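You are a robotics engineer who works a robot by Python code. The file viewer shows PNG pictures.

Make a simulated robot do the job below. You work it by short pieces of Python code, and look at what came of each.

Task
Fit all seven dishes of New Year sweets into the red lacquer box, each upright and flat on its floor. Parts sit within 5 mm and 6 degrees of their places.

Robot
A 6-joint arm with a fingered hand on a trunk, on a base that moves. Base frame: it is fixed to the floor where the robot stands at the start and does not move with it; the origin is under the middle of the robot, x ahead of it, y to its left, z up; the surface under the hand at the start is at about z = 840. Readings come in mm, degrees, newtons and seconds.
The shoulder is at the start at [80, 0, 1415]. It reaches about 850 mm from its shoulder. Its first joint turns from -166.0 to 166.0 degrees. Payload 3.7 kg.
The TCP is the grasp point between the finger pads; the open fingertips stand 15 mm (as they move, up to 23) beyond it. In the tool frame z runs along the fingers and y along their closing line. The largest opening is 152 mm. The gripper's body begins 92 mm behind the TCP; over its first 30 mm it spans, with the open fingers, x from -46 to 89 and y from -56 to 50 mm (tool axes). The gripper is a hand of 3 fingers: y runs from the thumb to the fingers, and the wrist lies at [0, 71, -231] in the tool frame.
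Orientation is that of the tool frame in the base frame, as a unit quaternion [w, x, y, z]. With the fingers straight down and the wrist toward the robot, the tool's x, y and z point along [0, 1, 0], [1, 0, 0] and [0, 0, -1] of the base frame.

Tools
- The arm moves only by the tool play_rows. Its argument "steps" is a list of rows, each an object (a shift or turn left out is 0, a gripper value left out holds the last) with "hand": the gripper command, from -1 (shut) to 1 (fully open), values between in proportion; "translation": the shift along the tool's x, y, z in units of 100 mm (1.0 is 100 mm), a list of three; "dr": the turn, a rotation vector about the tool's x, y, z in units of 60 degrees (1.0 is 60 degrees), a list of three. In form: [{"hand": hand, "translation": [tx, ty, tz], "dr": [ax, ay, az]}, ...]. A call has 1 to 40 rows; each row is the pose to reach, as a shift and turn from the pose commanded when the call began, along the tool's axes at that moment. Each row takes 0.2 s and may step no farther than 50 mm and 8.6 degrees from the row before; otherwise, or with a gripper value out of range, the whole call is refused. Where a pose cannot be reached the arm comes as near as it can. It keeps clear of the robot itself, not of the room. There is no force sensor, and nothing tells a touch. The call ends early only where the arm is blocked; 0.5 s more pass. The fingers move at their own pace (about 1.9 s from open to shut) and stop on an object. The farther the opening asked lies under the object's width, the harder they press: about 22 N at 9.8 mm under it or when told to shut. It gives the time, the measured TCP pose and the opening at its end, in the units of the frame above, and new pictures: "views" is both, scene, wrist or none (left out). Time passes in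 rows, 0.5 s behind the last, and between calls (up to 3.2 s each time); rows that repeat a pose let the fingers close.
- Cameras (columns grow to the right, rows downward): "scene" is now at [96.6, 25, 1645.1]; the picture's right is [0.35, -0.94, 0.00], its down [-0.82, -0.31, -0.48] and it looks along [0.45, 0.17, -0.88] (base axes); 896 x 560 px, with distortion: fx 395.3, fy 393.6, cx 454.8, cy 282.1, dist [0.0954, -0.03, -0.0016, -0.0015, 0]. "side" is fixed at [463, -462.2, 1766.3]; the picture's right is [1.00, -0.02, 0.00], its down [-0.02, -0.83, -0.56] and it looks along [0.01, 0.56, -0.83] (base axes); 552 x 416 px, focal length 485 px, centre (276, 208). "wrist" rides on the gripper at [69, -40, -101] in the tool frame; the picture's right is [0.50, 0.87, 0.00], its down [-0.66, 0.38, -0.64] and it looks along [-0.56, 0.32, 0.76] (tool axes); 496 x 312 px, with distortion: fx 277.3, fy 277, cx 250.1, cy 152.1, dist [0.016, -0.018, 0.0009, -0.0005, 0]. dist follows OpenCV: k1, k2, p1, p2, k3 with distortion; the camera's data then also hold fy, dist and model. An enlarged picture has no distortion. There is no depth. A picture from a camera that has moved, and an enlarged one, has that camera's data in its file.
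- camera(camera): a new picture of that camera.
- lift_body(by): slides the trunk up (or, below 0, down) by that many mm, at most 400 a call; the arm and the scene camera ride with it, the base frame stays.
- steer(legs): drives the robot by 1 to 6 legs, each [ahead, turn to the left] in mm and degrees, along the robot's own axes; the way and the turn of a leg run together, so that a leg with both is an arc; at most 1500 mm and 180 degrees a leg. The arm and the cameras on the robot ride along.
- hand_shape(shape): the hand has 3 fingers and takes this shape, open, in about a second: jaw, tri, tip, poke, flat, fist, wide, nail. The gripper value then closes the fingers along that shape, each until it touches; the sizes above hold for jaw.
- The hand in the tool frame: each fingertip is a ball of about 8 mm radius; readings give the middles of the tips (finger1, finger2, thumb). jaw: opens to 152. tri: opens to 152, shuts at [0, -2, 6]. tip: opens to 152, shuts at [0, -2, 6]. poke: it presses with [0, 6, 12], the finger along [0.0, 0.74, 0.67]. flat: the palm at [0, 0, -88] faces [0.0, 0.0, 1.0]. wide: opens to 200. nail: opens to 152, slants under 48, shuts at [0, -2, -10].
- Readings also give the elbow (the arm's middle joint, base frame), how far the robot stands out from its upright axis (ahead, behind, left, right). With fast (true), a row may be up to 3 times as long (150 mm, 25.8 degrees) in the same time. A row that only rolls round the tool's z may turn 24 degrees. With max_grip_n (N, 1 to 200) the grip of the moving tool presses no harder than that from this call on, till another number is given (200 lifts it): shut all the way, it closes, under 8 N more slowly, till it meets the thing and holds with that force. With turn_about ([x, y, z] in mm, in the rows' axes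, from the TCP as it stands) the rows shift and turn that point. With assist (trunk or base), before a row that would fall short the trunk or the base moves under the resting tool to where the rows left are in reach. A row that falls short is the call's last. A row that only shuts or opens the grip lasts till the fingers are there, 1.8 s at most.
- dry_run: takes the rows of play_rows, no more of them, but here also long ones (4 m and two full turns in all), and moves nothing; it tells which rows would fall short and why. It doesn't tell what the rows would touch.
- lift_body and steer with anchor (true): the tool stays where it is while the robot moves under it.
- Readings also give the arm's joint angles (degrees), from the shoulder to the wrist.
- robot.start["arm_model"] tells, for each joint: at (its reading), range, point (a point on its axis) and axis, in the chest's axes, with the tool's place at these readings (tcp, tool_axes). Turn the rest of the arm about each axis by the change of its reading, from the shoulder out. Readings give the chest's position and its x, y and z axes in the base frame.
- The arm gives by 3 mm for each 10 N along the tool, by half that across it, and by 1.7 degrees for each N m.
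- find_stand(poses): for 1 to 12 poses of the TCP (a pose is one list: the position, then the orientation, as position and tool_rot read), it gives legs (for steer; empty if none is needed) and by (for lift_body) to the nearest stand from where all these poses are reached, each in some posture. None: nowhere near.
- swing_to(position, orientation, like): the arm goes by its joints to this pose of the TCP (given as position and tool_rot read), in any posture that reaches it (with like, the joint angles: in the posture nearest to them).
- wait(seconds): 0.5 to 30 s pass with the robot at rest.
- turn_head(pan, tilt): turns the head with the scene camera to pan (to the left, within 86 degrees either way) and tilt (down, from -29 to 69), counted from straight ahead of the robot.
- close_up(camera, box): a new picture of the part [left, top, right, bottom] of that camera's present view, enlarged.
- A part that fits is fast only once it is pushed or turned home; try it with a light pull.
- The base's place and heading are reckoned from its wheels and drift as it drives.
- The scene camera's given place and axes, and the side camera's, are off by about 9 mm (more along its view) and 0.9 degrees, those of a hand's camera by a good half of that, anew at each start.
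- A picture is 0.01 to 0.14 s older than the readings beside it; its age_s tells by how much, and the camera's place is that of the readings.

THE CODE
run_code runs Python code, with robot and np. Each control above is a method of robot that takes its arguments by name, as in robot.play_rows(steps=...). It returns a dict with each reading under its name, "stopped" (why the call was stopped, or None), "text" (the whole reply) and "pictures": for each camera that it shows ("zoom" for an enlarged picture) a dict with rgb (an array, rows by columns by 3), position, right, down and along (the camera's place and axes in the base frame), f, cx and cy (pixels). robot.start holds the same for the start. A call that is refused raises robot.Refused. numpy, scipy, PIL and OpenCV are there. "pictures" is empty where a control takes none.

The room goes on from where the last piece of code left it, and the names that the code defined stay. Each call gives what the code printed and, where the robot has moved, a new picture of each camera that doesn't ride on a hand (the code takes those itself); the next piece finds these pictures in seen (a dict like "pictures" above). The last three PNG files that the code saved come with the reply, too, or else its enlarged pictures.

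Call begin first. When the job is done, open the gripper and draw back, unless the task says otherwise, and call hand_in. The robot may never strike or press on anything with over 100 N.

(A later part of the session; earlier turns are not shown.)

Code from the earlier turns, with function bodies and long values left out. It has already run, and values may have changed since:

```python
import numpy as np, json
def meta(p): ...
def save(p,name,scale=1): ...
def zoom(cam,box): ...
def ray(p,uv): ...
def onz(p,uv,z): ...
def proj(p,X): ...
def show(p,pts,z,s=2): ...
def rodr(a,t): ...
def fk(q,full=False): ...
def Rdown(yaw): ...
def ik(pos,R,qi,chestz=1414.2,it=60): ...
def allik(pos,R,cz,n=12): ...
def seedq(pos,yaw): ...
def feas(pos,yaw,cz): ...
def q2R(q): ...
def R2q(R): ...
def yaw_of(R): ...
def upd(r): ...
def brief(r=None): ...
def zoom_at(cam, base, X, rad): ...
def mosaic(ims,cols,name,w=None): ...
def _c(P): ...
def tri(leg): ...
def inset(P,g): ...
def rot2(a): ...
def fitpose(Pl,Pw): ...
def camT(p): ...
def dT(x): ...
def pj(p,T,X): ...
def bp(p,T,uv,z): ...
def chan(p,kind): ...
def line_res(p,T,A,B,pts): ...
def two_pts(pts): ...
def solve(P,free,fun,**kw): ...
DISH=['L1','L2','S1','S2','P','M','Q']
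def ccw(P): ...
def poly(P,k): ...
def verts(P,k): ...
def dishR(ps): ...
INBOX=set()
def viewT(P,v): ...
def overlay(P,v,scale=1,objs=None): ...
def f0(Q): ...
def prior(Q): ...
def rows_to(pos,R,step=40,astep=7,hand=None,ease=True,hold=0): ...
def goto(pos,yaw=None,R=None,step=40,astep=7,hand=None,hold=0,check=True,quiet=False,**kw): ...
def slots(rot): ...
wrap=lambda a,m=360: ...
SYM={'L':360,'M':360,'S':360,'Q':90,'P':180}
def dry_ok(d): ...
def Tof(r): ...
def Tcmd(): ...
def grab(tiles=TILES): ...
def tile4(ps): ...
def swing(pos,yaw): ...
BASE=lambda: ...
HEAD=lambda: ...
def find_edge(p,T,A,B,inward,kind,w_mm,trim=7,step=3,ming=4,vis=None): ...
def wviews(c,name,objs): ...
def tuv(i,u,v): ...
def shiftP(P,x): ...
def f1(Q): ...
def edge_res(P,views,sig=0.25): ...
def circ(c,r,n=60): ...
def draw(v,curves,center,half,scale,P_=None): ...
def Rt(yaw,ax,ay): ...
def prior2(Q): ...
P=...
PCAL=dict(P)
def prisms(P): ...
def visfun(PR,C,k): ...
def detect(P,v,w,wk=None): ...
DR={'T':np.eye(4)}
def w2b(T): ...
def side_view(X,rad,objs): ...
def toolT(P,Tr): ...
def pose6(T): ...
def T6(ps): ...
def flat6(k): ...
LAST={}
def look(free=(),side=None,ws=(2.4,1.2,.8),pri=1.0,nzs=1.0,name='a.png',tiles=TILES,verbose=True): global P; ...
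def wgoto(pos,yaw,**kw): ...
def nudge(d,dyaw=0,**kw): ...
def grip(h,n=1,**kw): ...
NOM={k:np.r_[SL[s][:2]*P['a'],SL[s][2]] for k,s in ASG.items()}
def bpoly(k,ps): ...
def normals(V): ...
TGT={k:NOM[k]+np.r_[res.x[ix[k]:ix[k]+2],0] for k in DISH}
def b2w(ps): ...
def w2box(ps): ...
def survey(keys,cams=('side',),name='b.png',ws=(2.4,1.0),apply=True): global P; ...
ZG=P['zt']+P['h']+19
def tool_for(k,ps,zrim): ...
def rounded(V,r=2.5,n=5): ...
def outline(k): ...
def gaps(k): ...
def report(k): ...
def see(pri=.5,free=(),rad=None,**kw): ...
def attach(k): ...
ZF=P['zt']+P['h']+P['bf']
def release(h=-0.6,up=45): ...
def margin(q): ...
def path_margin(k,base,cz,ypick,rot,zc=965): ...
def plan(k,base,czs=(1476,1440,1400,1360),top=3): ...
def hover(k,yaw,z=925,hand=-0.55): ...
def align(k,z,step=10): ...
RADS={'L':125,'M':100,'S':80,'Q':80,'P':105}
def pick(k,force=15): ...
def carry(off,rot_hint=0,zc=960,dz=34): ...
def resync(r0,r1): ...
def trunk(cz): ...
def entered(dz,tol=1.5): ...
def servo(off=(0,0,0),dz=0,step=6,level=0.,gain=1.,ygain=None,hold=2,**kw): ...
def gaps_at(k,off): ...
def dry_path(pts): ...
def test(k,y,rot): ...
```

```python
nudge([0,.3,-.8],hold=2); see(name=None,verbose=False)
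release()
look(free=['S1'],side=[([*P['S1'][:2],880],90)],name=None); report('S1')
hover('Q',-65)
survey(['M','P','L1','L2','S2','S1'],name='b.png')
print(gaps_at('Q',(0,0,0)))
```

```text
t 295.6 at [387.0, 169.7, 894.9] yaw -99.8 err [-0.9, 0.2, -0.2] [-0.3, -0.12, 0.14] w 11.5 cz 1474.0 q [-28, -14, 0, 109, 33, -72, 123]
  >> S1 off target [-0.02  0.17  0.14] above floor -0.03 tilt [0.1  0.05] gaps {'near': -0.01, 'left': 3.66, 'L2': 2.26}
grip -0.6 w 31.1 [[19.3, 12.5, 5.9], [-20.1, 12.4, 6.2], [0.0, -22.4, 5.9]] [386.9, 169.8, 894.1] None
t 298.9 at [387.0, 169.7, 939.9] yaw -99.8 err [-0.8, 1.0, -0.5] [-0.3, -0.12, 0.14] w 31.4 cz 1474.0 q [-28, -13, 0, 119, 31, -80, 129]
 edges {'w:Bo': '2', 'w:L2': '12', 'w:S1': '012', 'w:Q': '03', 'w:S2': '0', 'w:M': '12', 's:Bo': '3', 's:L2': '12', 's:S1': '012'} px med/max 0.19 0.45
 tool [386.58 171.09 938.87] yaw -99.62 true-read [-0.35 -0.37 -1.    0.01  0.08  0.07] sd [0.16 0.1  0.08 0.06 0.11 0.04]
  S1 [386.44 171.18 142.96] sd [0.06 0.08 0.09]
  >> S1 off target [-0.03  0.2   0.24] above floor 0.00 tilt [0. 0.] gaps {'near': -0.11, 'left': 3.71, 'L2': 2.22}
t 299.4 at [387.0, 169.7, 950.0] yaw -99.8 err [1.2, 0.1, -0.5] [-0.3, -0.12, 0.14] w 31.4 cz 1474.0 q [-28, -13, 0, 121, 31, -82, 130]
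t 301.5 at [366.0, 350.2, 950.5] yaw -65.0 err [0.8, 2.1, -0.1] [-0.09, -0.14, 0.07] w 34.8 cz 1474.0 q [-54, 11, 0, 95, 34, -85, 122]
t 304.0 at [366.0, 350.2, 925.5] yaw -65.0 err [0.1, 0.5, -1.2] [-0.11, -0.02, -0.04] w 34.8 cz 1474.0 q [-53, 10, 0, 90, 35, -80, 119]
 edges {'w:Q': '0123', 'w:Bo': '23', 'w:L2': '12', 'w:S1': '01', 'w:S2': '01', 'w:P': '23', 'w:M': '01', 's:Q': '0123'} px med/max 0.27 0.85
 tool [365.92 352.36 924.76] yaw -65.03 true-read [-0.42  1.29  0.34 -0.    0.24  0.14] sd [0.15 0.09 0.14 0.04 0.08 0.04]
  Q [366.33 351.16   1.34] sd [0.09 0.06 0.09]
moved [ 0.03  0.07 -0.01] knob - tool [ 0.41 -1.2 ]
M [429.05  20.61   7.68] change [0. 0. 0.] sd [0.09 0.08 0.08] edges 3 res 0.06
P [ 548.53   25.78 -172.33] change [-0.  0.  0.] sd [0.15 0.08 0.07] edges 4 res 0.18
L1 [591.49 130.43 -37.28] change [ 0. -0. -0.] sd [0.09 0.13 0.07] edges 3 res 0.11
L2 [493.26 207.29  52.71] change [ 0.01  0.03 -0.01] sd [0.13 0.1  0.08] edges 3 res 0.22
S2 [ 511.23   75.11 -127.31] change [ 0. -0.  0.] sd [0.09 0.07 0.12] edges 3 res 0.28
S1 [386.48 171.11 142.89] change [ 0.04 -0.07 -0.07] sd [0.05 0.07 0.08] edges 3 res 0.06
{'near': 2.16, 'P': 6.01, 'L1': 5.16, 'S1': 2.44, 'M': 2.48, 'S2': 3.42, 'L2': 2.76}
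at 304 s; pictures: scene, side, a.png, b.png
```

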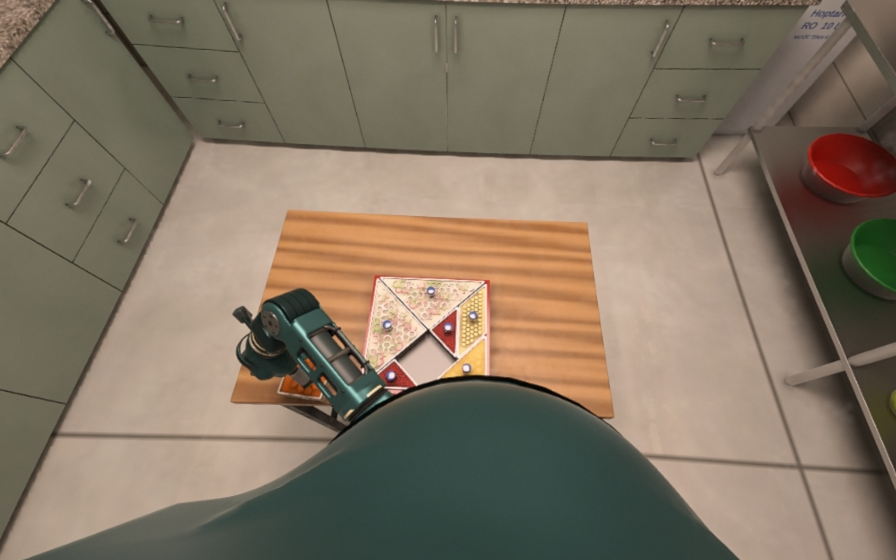

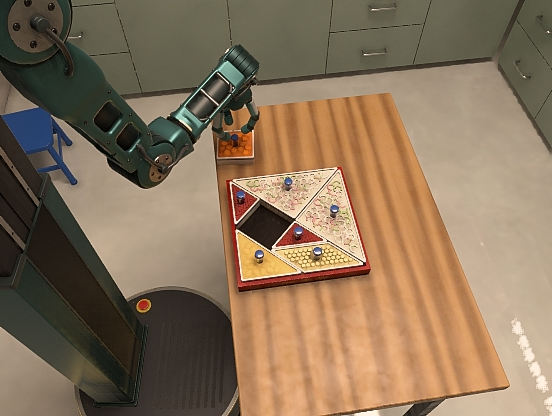

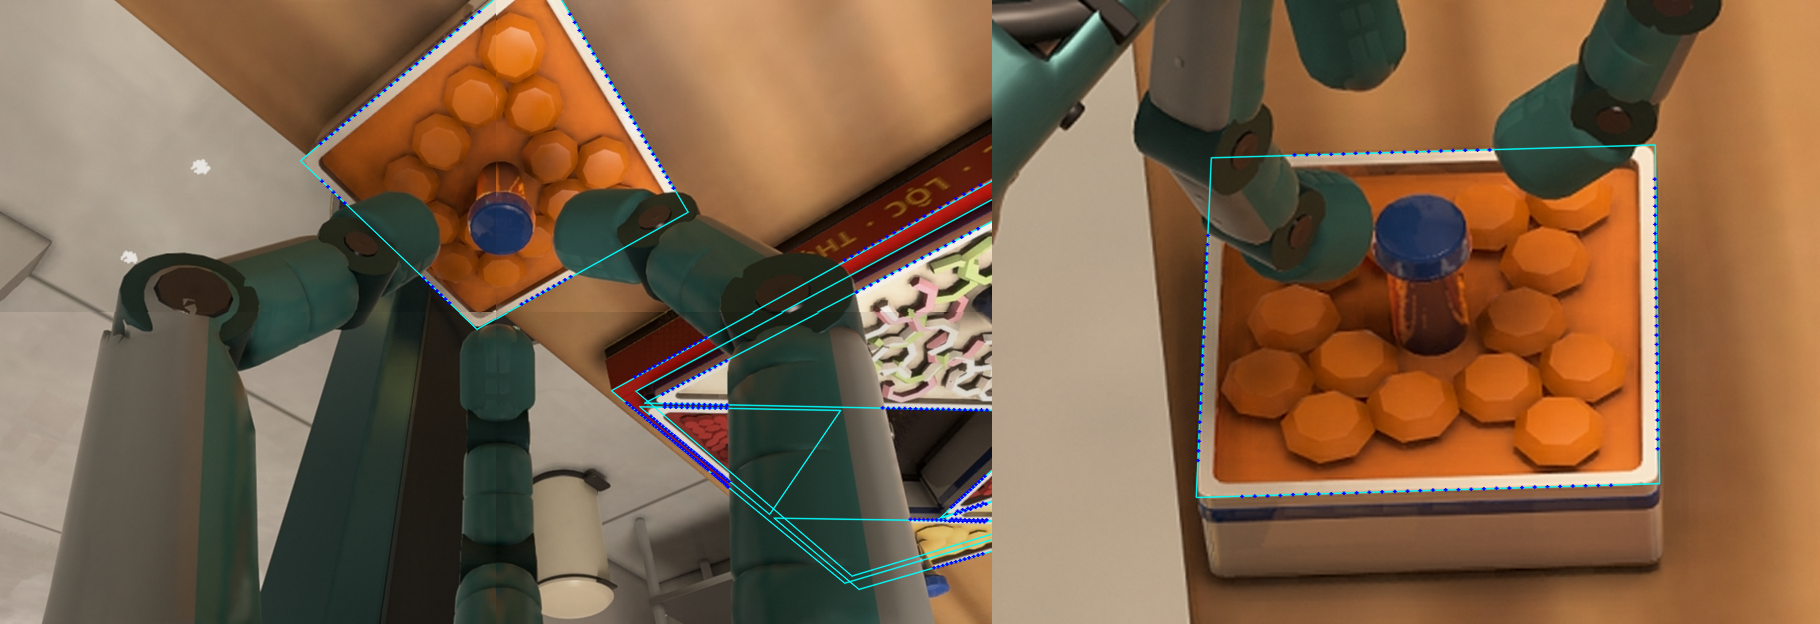

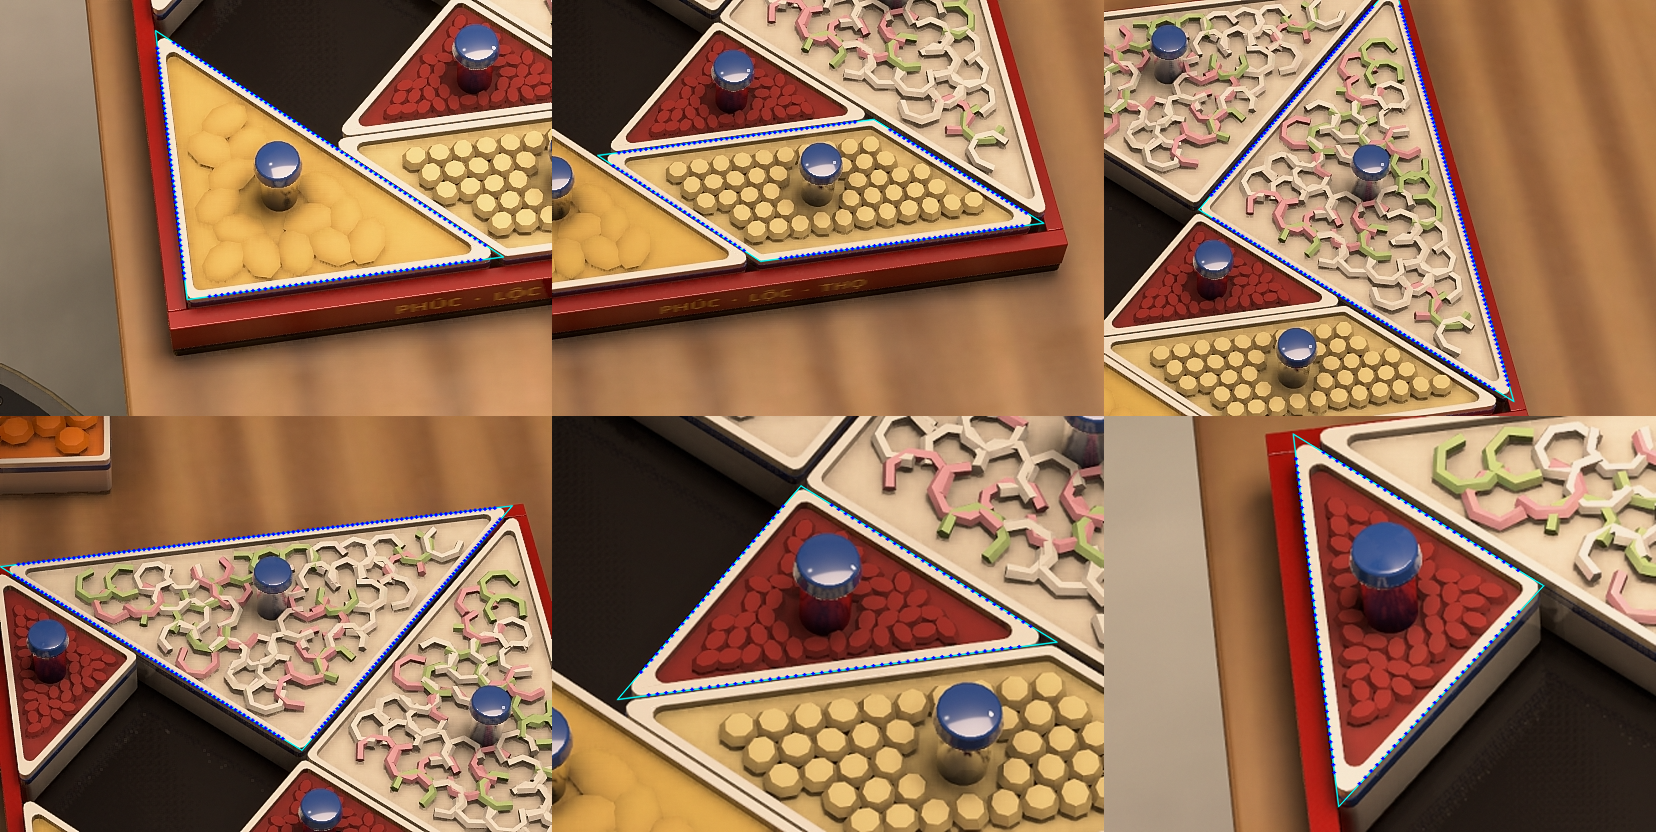

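```python
TGT['Q']=TGT['Q']+[.45,-.25,0]; print(gaps_at('Q',(0,0,0)))
ZG+=0.5
pick('Q',force=15)
assert np.abs(P['Q'][4:]).max()<3
carry((0,0,0),-39,zc=963)
servo((0,0,0),29,level=.5); see(name='b.png')
```

```text
{'near': 2.61, 'P': 5.55, 'L1': 4.67, 'S1': 2.93, 'M': 2.62, 'S2': 2.92, 'L2': 2.62}
t 305.9 at [366.7, 348.4, 888.1] yaw -65.0 err [1.0, -0.2, -1.4] [-0.11, -0.02, -0.04] w 34.8 cz 1474.0 q [-53, 10, 0, 82, 36, -74, 113]
at knob: error [-0.62  0.31  0.92] moved [-0.01 -0.03  0.14]
t 306.4 at [366.0, 348.8, 889.0] yaw -65.0 err [1.1, 2.6, -2.3] [-0.11, -0.02, -0.04] w 34.8 cz 1474.0 q [-53, 10, 0, 82, 36, -74, 114]
grip -0.7 w 21.2 [[15.5, 9.8, 6.0], [-15.9, 9.3, 5.8], [-1.0, -18.9, 6.7]] [367.1, 351.5, 886.7] None
grip -1 w 10.4 [[11.3, 6.5, 6.1], [-11.0, 5.6, 5.3], [-0.1, -12.4, 6.0]] [367.0, 351.3, 886.3] None
t 310.8 at [366.0, 348.8, 909.0] yaw -65.0 err [0.9, 0.2, -0.5] [-0.11, -0.02, -0.04] w 11.0 cz 1474.0 q [-53, 10, 0, 87, 35, -78, 116]
 edges {'w:Q': '0123', 'w:Bo': '23', 'w:L2': '12', 'w:S1': '1', 'w:S2': '0', 'w:M': '01', 's:Q': '0123'} px med/max 0.15 0.96
 tool [366.29 350.18 907.56] yaw -65.03 true-read [ 0.02 -0.82  0.25 -0.13  0.02  0.09] sd [0.11 0.14 0.15 0.03 0.08 0.05]
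  Q [366.12 350.09   1.03 889.51  -0.14   0.86] sd [0.08 0.11 0.1  0.12 0.09 0.19]
  in hand [-0.17 -0.02 18.05] normal [0.0133, 0.0056, -0.9999] yaw 66.06
t 312.6 at [366.0, 348.8, 963.0] yaw -65.0 err [0.5, 1.9, -1.5] [-0.11, -0.02, -0.04] w 11.0 cz 1474.0 q [-53, 11, 0, 97, 34, -87, 123]
turn -38.31037220066952 to yaw -103.34263946481592
t 316.3 at [439.4, 110.1, 963.5] yaw -103.3 err [-0.8, 0.6, 0.2] [-0.11, 0.01, 0.02] w 11.0 cz 1474.0 q [-10, -8, 0, 120, 36, -92, 121]
t 318.8 at [439.4, 110.1, 928.2] yaw -103.3 err [-0.9, 0.5, 0.4] [-0.24, -0.09, 0.02] w 10.8 cz 1474.0 q [-10, -9, 0, 113, 36, -86, 116]
 edges {'w:L2': '12', 'w:S1': '0', 'w:Q': '12', 'w:S2': '01', 'w:P': '23', 'w:M': '012', 's:Bo': '3', 's:L1': '02', 's:L2': '0', 's:S1': '1', 's:S2': '012', 's:P': '2', 's:M': '12', 's:Q': '0123'} px med/max 0.12 0.51
 tool [439.24 110.74 927.76] yaw -103.31 true-read [ 0.67  0.12  0.83  0.02 -0.04  0.06] sd [0.07 0.08 0.06 0.04 0.07 0.04]
  Q [439.28 111.17 -37.44 908.85   0.22   1.07] sd [0.06 0.08 0.1  0.13 0.17 0.16]
  in hand [-0.1  -0.47 18.92] normal [0.0209, 0.0015, -0.9998] yaw 65.87
  >> Q off target [-0.39  0.25 -0.15] above floor 33.24 tilt [0.22 1.07] gaps {'near': 1.85, 'P': 6.38, 'L1': 5.48, 'S1': 2.03, 'M': 2.28, 'S2': 3.67, 'L2': 2.78}
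t 319.9 at [439.6, 109.9, 923.9] yaw -103.3 err [0.3, -0.1, -0.1] [0.03, -0.15, -0.16] w 10.7 cz 1474.0 q [-10, -9, 0, 112, 36, -85, 116]
 edges {'w:L2': '12', 'w:S1': '0', 'w:Q': '012', 'w:S2': '01', 'w:P': '23', 'w:M': '012', 's:Bo': '3', 's:L1': '02', 's:L2': '0', 's:S1': '1', 's:S2': '012', 's:P': '2', 's:M': '12', 's:Q': '0123'} px med/max 0.14 0.64
 tool [439.47 110.77 923.05] yaw -103.32 true-read [-0.35 -0.08 -0.12  0.07  0.01  0.08] sd [0.07 0.07 0.06 0.03 0.07 0.03]
  Q [439.62 111.18 -37.4  904.34   0.07   0.8 ] sd [0.07 0.08 0.12 0.15 0.22 0.18]
  in hand [-0.12 -0.41 18.71] normal [0.0228, -0.0035, -0.9997] yaw 65.92
  >> Q off target [-0.05  0.21 -0.12] above floor 28.73 tilt [0.07 0.8 ] gaps {'near': 2.27, 'P': 6.04, 'L1': 5.04, 'S1': 2.42, 'M': 2.54, 'S2': 3.31, 'L2': 2.58}
at 320 s; pictures: scene, side, a.png, b.png
```

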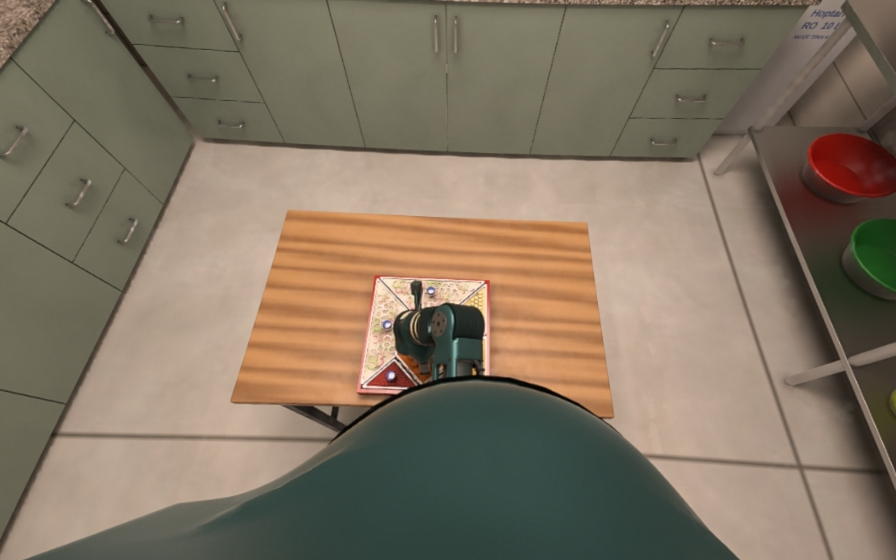

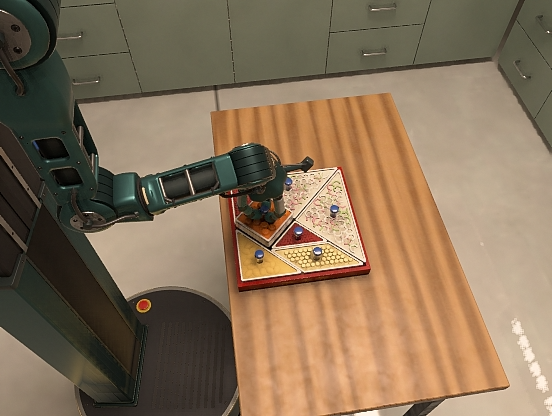

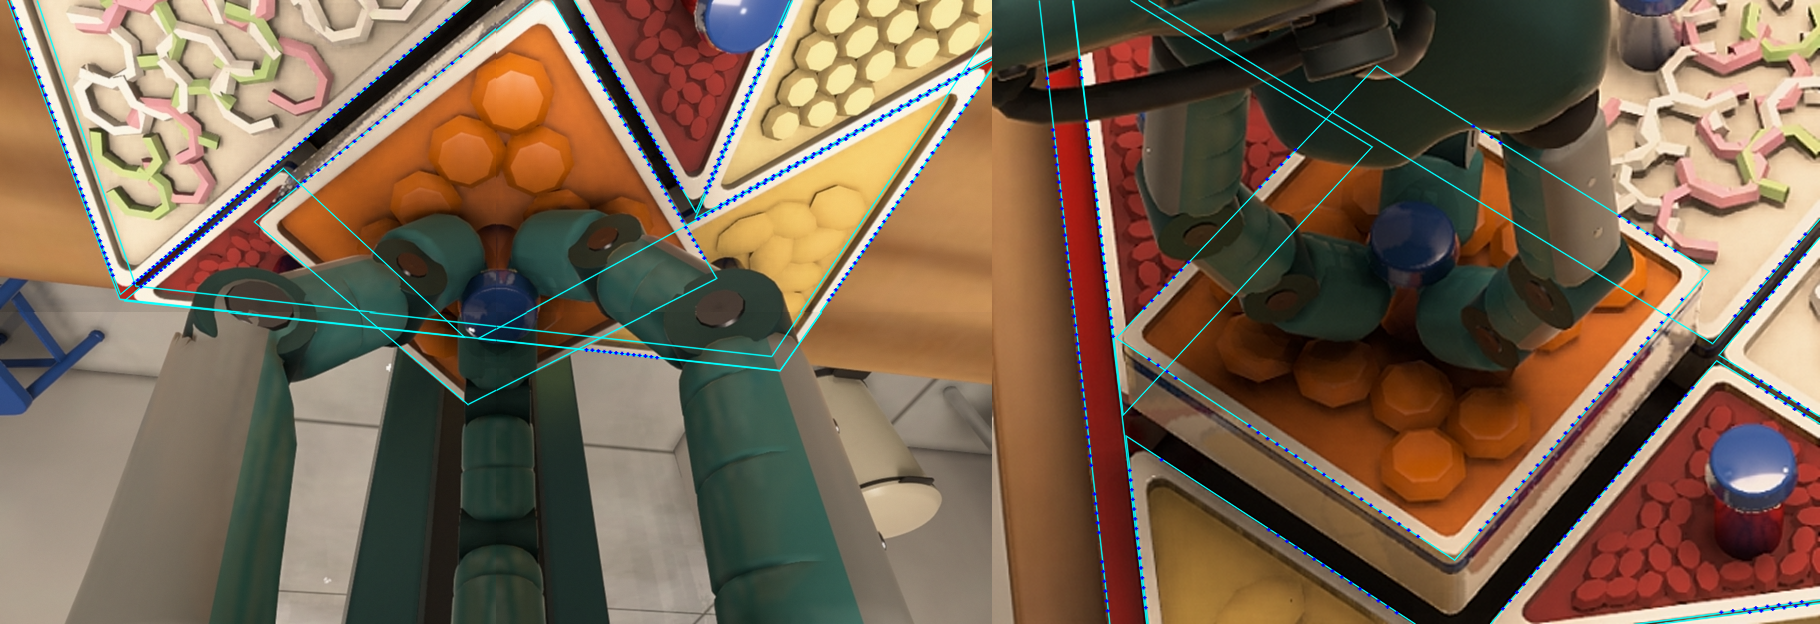

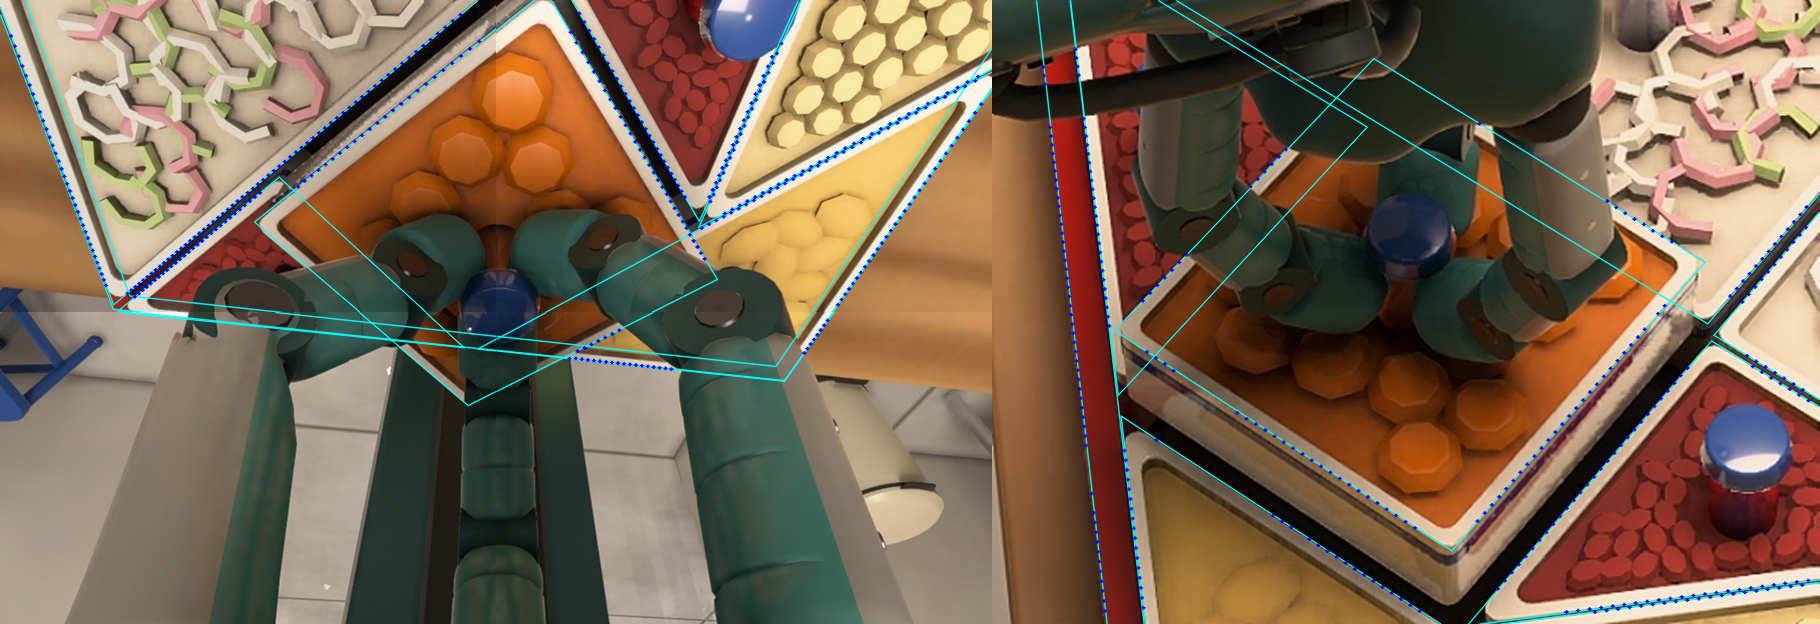

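```python
servo((0,0,0),22,step=3,gain=.6,level=.5); see(name=None); entered(22,2)
servo((0,0,0),12,step=3,gain=.6,level=.3); see(name=None); entered(12,2)
servo((0,0,0),2.5,step=3,gain=.6); see(name=None); entered(2.5,2)
servo((0,0,0),-.2,step=1,gain=.7); see()
```

```text
t 322.0 at [439.6, 109.8, 917.2] yaw -103.2 err [-1.1, -0.0, -0.7] [-0.2, -0.07, -0.21] w 10.8 cz 1474.0 q [-10, -10, 0, 111, 36, -83, 115]
 edges {'w:L2': '12', 'w:S1': '01', 'w:Q': '012', 'w:S2': '01', 'w:P': '23', 'w:M': '012', 's:Bo': '3', 's:L1': '02', 's:L2': '0', 's:S1': '1', 's:S2': '012', 's:P': '2', 's:M': '12', 's:Q': '0123'} px med/max 0.13 0.68
 tool [438.59 111.44 917.07] yaw -103.36 true-read [-0.15 -0.56 -1.15  0.12 -0.01  0.12] sd [0.06 0.06 0.05 0.03 0.07 0.03]
  Q [438.88 111.72 -37.43 898.41  -0.34   0.5 ] sd [0.08 0.08 0.13 0.14 0.22 0.18]
  in hand [-0.1  -0.37 18.66] normal [0.0237, -0.0063, -0.9997] yaw 65.93
  >> Q off target [-0.72  0.85 -0.15] above floor 22.80 tilt [-0.34  0.5 ] gaps {'near': 1.7, 'P': 6.77, 'L1': 5.69, 'S1': 1.65, 'M': 2.45, 'S2': 4.03, 'L2': 2.62}
t 324.3 at [440.0, 109.3, 906.4] yaw -103.2 err [0.4, 1.4, 0.4] [-0.3, 0.08, -0.26] w 10.8 cz 1474.0 q [-10, -10, 0, 108, 36, -81, 113]
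 edges {'w:L2': '12', 'w:S1': '01', 'w:Q': '0123', 'w:S2': '01', 'w:P': '23', 'w:M': '012', 's:Bo': '3', 's:L1': '02', 's:L2': '0', 's:S1': '1', 's:S2': '012', 's:P': '2', 's:M': '12', 's:Q': '012'} px med/max 0.15 1.67
 tool [440.33 111.06 905.89] yaw -103.38 true-read [ 0.04 -0.13 -0.19  0.1   0.08  0.05] sd [0.07 0.07 0.06 0.03 0.07 0.04]
  Q [440.68 111.23 -37.2  887.16  -0.01   1.05] sd [0.09 0.1  0.18 0.12 0.26 0.21]
  in hand [ 0.01 -0.27 18.73] normal [0.0332, -0.0029, -0.9994] yaw 66.17
  >> Q off target [1.   0.12 0.08] above floor 11.55 tilt [-0.01  1.05] gaps {'near': 3.24, 'P': 5.29, 'L1': 4.12, 'S1': 3.32, 'M': 3.13, 'S2': 2.55, 'L2': 2.01}
t 326.6 at [439.4, 109.2, 897.3] yaw -103.2 err [-1.4, 0.0, -0.1] [-0.3, 0.08, -0.23] w 10.8 cz 1474.0 q [-10, -10, 0, 107, 36, -80, 112]
 edges {'w:L2': '12', 'w:S1': '01', 'w:Q': '012', 'w:S2': '01', 'w:P': '23', 'w:M': '012', 's:Bo': '3', 's:L1': '02', 's:L2': '02', 's:S1': '1', 's:S2': '01', 's:P': '2', 's:M': '12', 's:Q': '0123'} px med/max 0.14 1.54
 tool [438.77 110.85 897.07] yaw -103.36 true-read [ 0.18 -0.26  0.6   0.11  0.02  0.05] sd [0.05 0.05 0.06 0.03 0.07 0.03]
  Q [438.79 110.58 -37.13 879.38  -1.11   0.58] sd [0.07 0.11 0.2  0.21 0.34 0.23]
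  in hand [-0.19  0.22 17.69] normal [0.0208, -0.0194, -0.9996] yaw 66.23
  >> Q off target [-0.96 -0.27  0.15] above floor 3.77 tilt [-1.11  0.58] gaps {'near': 1.39, 'P': 5.69, 'L1': 5.78, 'S1': 2.62, 'M': 1.21, 'S2': 3.23, 'L2': 3.83}
t 329.1 at [440.1, 109.4, 893.4] yaw -103.3 err [0.3, -0.6, 2.4] [-0.3, 0.08, -0.17] w 10.8 cz 1474.0 q [-10, -10, 0, 106, 36, -79, 112]
 edges {'w:L2': '12', 'w:S1': '012', 'w:Q': '0123', 'w:S2': '01', 'w:P': '23', 'w:M': '012', 's:Bo': '3', 's:L1': '02', 's:L2': '02', 's:S1': '12', 's:S2': '012', 's:P': '2', 's:M': '12', 's:Q': '0123'} px med/max 0.11 0.49
 tool [440.17 110.19 893.81] yaw -103.34 true-read [-0.65  0.76  0.2   0.02  0.15  0.05] sd [0.04 0.05 0.06 0.03 0.07 0.03]
  Q [440.24 110.16 -37.43 875.64  -0.12   0.02] sd [0.05 0.05 0.08 0.1  0.15 0.12]
  in hand [-0.22 -0.02 18.17] normal [0.016, -0.0003, -0.9999] yaw 65.90
  >> Q off target [ 0.42 -0.88 -0.15] above floor 0.03 tilt [-0.12  0.02] gaps {'near': 3.02, 'P': 4.64, 'L1': 4.13, 'S1': 3.77, 'M': 2.19, 'S2': 1.91, 'L2': 2.87}
at 329 s; pictures: scene, side, a.png
```

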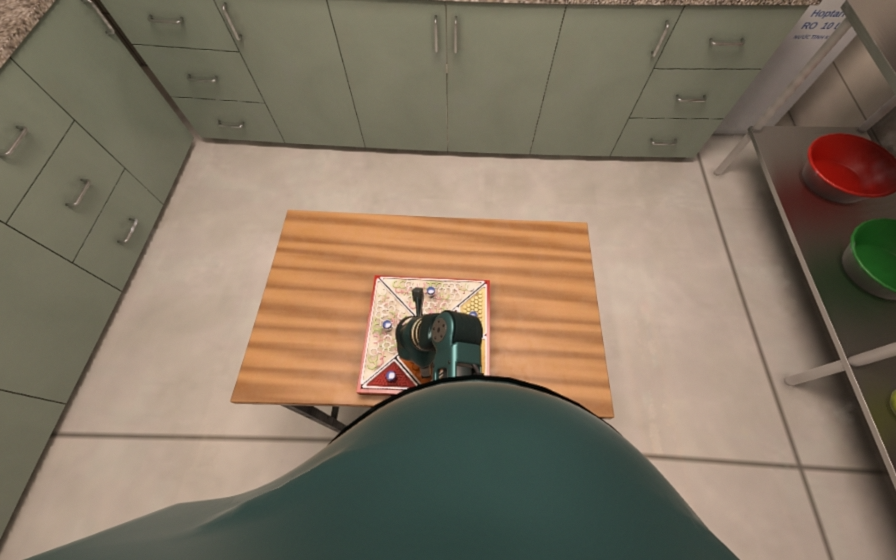

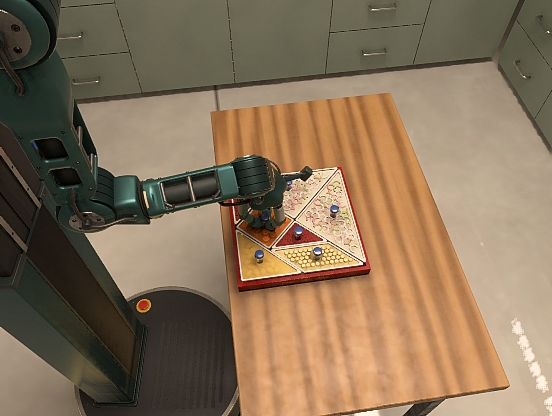

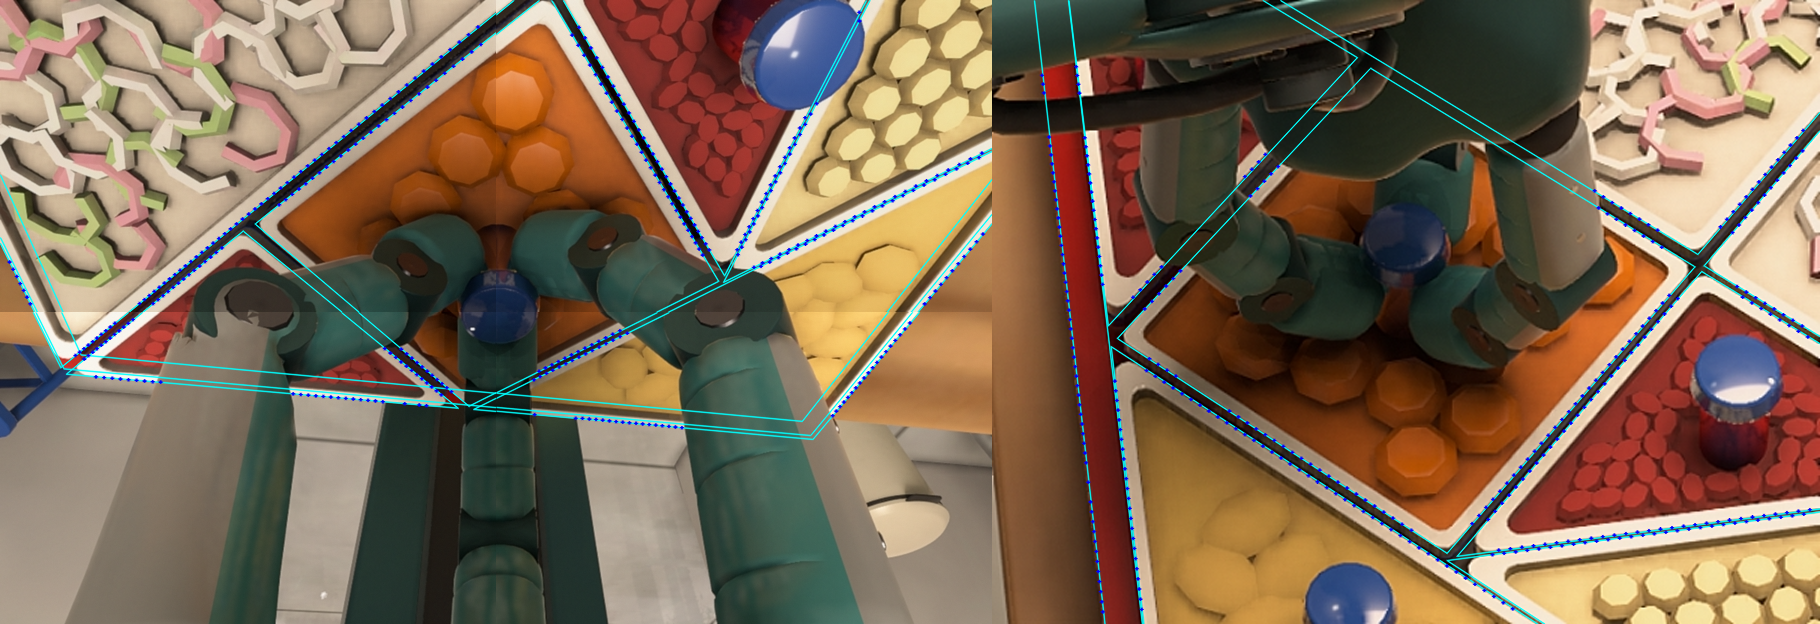

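```python
nudge([0,0,.4],hold=1)
release(up=60)
wgoto([440,330,1010],-75,step=25)
grip(1)
upd(robot.wait(seconds=3))
survey(DISH,name=None)
# full 6-DoF check: side close-ups plus hand camera, then side plus head camera
look(name=None,verbose=False); wv=list(LAST['vs'])
svs=[side_view([*P[k][:2],876],RADS[k[0]],[k]) for k in DISH]+[side_view([*P['B'][:2],868],155,['Bi','Bo'])]
sc_=robot.camera(camera='scene')['pictures']['scene']
P['nzs']=np.zeros(6)
hv=[]
for k in DISH+['B']:
    p=zoom_at('scene',sc_,[*P[k][:2],865],{**RADS,'B':165}[k[0]]); p['_T']=DR['T']@camT(p)
    hv.append({'p':p,'cam':'scene','objs':['Bi','Bo'] if k=='B' else [k],'nz':'nzs','c':np.array([500,120,870.])})
Q=dict(P)
for w in (3,2,1):
    for v in hv: detect(Q,v,w)
    Q,sd,r=solve(Q,['nzs'],lambda Q:np.r_[edge_res(Q,hv,.5),Q['nzs']/[3,3,3,.4,.4,.4]])
print('head cam offset',Q['nzs'],np.median(np.abs(r.fun)))
for k in DISH: Q[k]=flat6(k)
Q0=dict(Q)
for v in svs+hv+wv: detect(Q,v,1.2)
Q,sd,r=solve(Q,DISH+['nz','nzs','B'],lambda Q:np.concatenate([edge_res(Q,svs+hv+wv,.3),Q['nz']/[1,1,1,.2,.2,.2],Q['nzs']/[3,3,3,.4,.4,.4]]+[(Q[k]-Q0[k])/5 for k in DISH]),n=12)
print('box moved',Q['B']-PCAL['B'])
for k in DISH:
    e=w2box(Q[k][:3])-NOM[k]; e[2]=wrap(e[2],SYM[k[0]])
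    print(k,'from ideal place: %.1f mm, %.2f deg; above floor %.2f (sd %.2f); tilt %.2f deg'%(np.hypot(*e[:2]),e[2],Q[k][3]-ZF,sd[k][3],np.hypot(*Q[k][4:])))
save(zoom('side',[210,150,390,300]),'a.png',2); save(hv[-1]['p'],'b.png')
```

```text
t 330.0 at [440.1, 109.4, 893.8] yaw -103.3 err [-1.2, 1.3, 0.5] [-0.3, 0.08, -0.17] w 10.8 cz 1474.0 q [-10, -10, 0, 106, 36, -79, 112]
grip -0.6 w 30.1 [[19.6, 12.2, 6.3], [-20.2, 12.5, 6.6], [0.3, -23.2, 5.6]] [438.9, 110.8, 894.2] None
t 333.3 at [440.1, 109.4, 953.8] yaw -103.3 err [-1.3, -1.3, -0.2] [-0.3, 0.08, -0.17] w 29.9 cz 1474.0 q [-10, -9, 0, 118, 36, -90, 119]
t 336.4 at [439.7, 329.1, 1010.5] yaw -75.0 err [-0.9, -1.1, -1.2] [-0.26, 0.2, -0.05] w 29.9 cz 1474.0 q [-44, 16, 0, 100, 34, -94, 128]
grip 1 w 151.4 [[73.3, 42.1, 5.8], [-73.0, 42.8, 5.8], [0.6, -83.5, 6.1]] [439.0, 327.9, 1009.5] None
L1 [591.49 130.43 -37.28] change [0. 0. 0.] sd [0.09 0.13 0.07] edges 3 res 0.11
L2 [493.26 207.29  52.72] change [0. 0. 0.] sd [0.13 0.1  0.08] edges 3 res 0.22
S1 [386.44 171.16 142.89] change [-0.03  0.05  0.  ] sd [0.05 0.08 0.09] edges 3 res 0.15
S2 [ 511.23   75.11 -127.3 ] change [ 0. -0.  0.] sd [0.09 0.07 0.12] edges 3 res 0.30
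P [ 548.52   25.78 -172.33] change [-0.  0. -0.] sd [0.16 0.08 0.07] edges 4 res 0.18
M [429.05  20.61   7.69] change [-0.  0.  0.] sd [0.09 0.08 0.08] edges 3 res 0.08
Q [439.2  110.98 -37.49] change [-1.04  0.82 -0.06] sd [0.07 0.08 0.14] edges 4 res 0.36
head cam offset [-0.47  0.32  0.98 -0.02  0.11  0.12] 0.28054542945181893
box moved [-0.2   0.25 -0.01]
L1 from ideal place: 1.5 mm, 0.02 deg; above floor -0.30 (sd 0.46); tilt 0.03 deg
L2 from ideal place: 1.9 mm, 0.00 deg; above floor -0.19 (sd 0.31); tilt 0.10 deg
S1 from ideal place: 2.1 mm, 0.17 deg; above floor -0.32 (sd 0.35); tilt 0.13 deg
S2 from ideal place: 1.8 mm, -0.03 deg; above floor -0.36 (sd 0.41); tilt 0.32 deg
P from ideal place: 1.2 mm, 0.04 deg; above floor -0.46 (sd 0.47); tilt 0.26 deg
M from ideal place: 0.8 mm, -0.02 deg; above floor -0.44 (sd 0.45); tilt 0.09 deg
Q from ideal place: 0.5 mm, -0.20 deg; above floor -0.39 (sd 0.36); tilt 0.14 deg
at 341 s; pictures: scene, side, a.png, b.png
```

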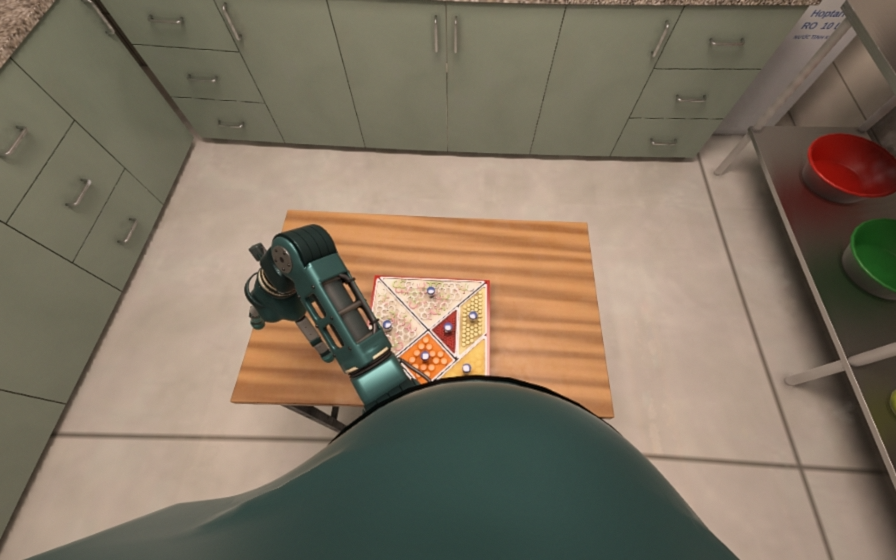

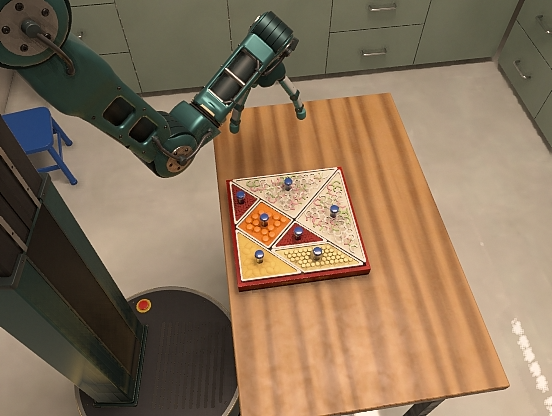

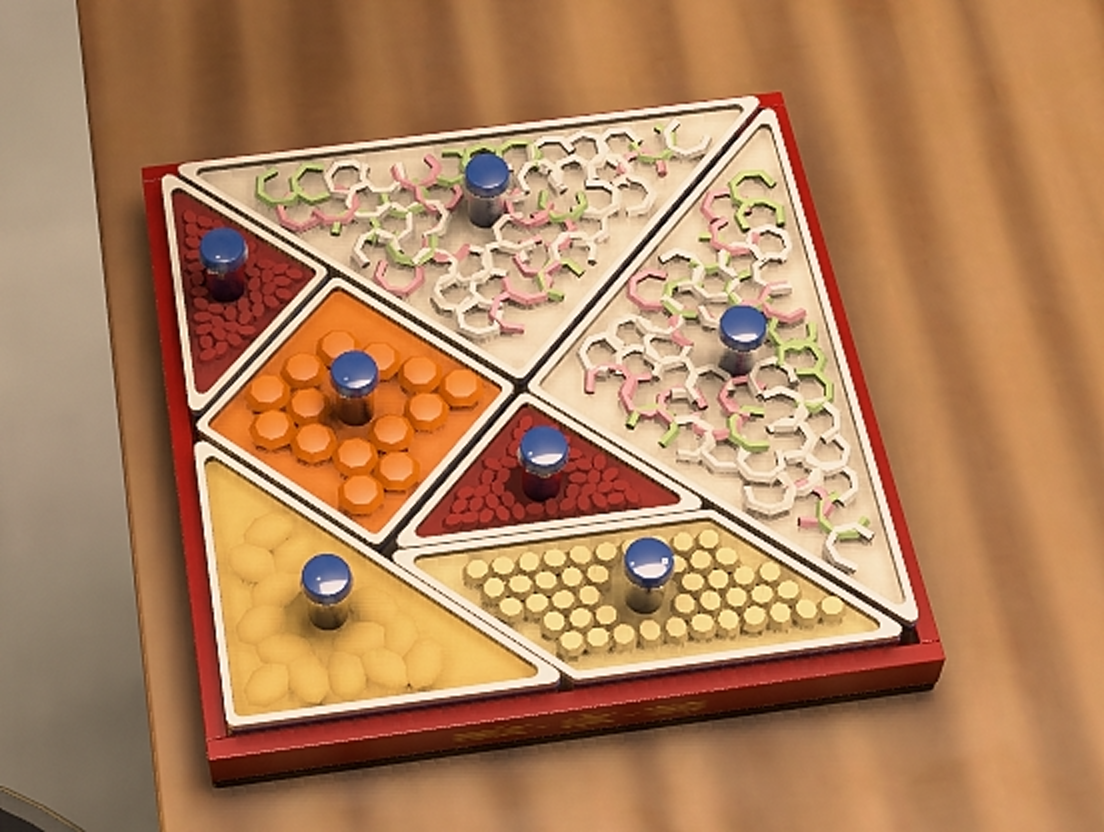

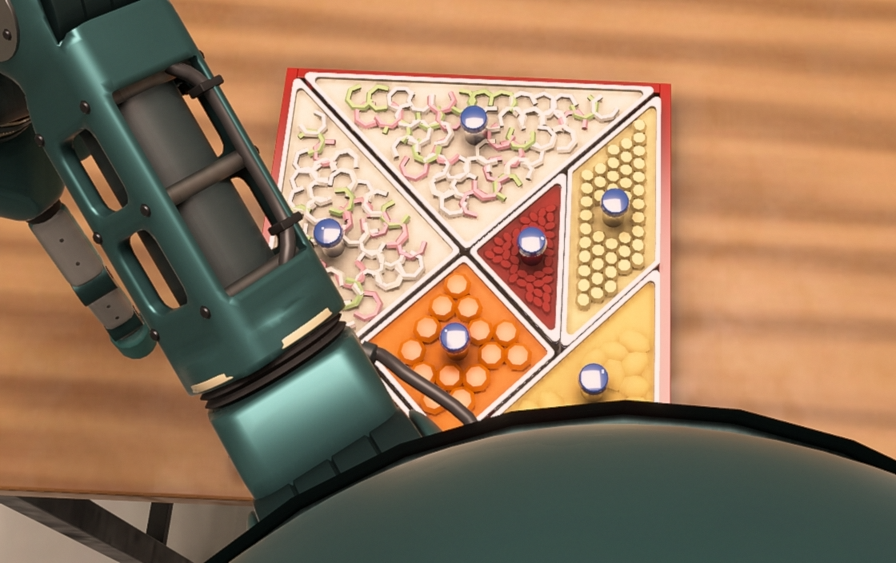

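Request:
hand_in()

```text
Handed in.
```

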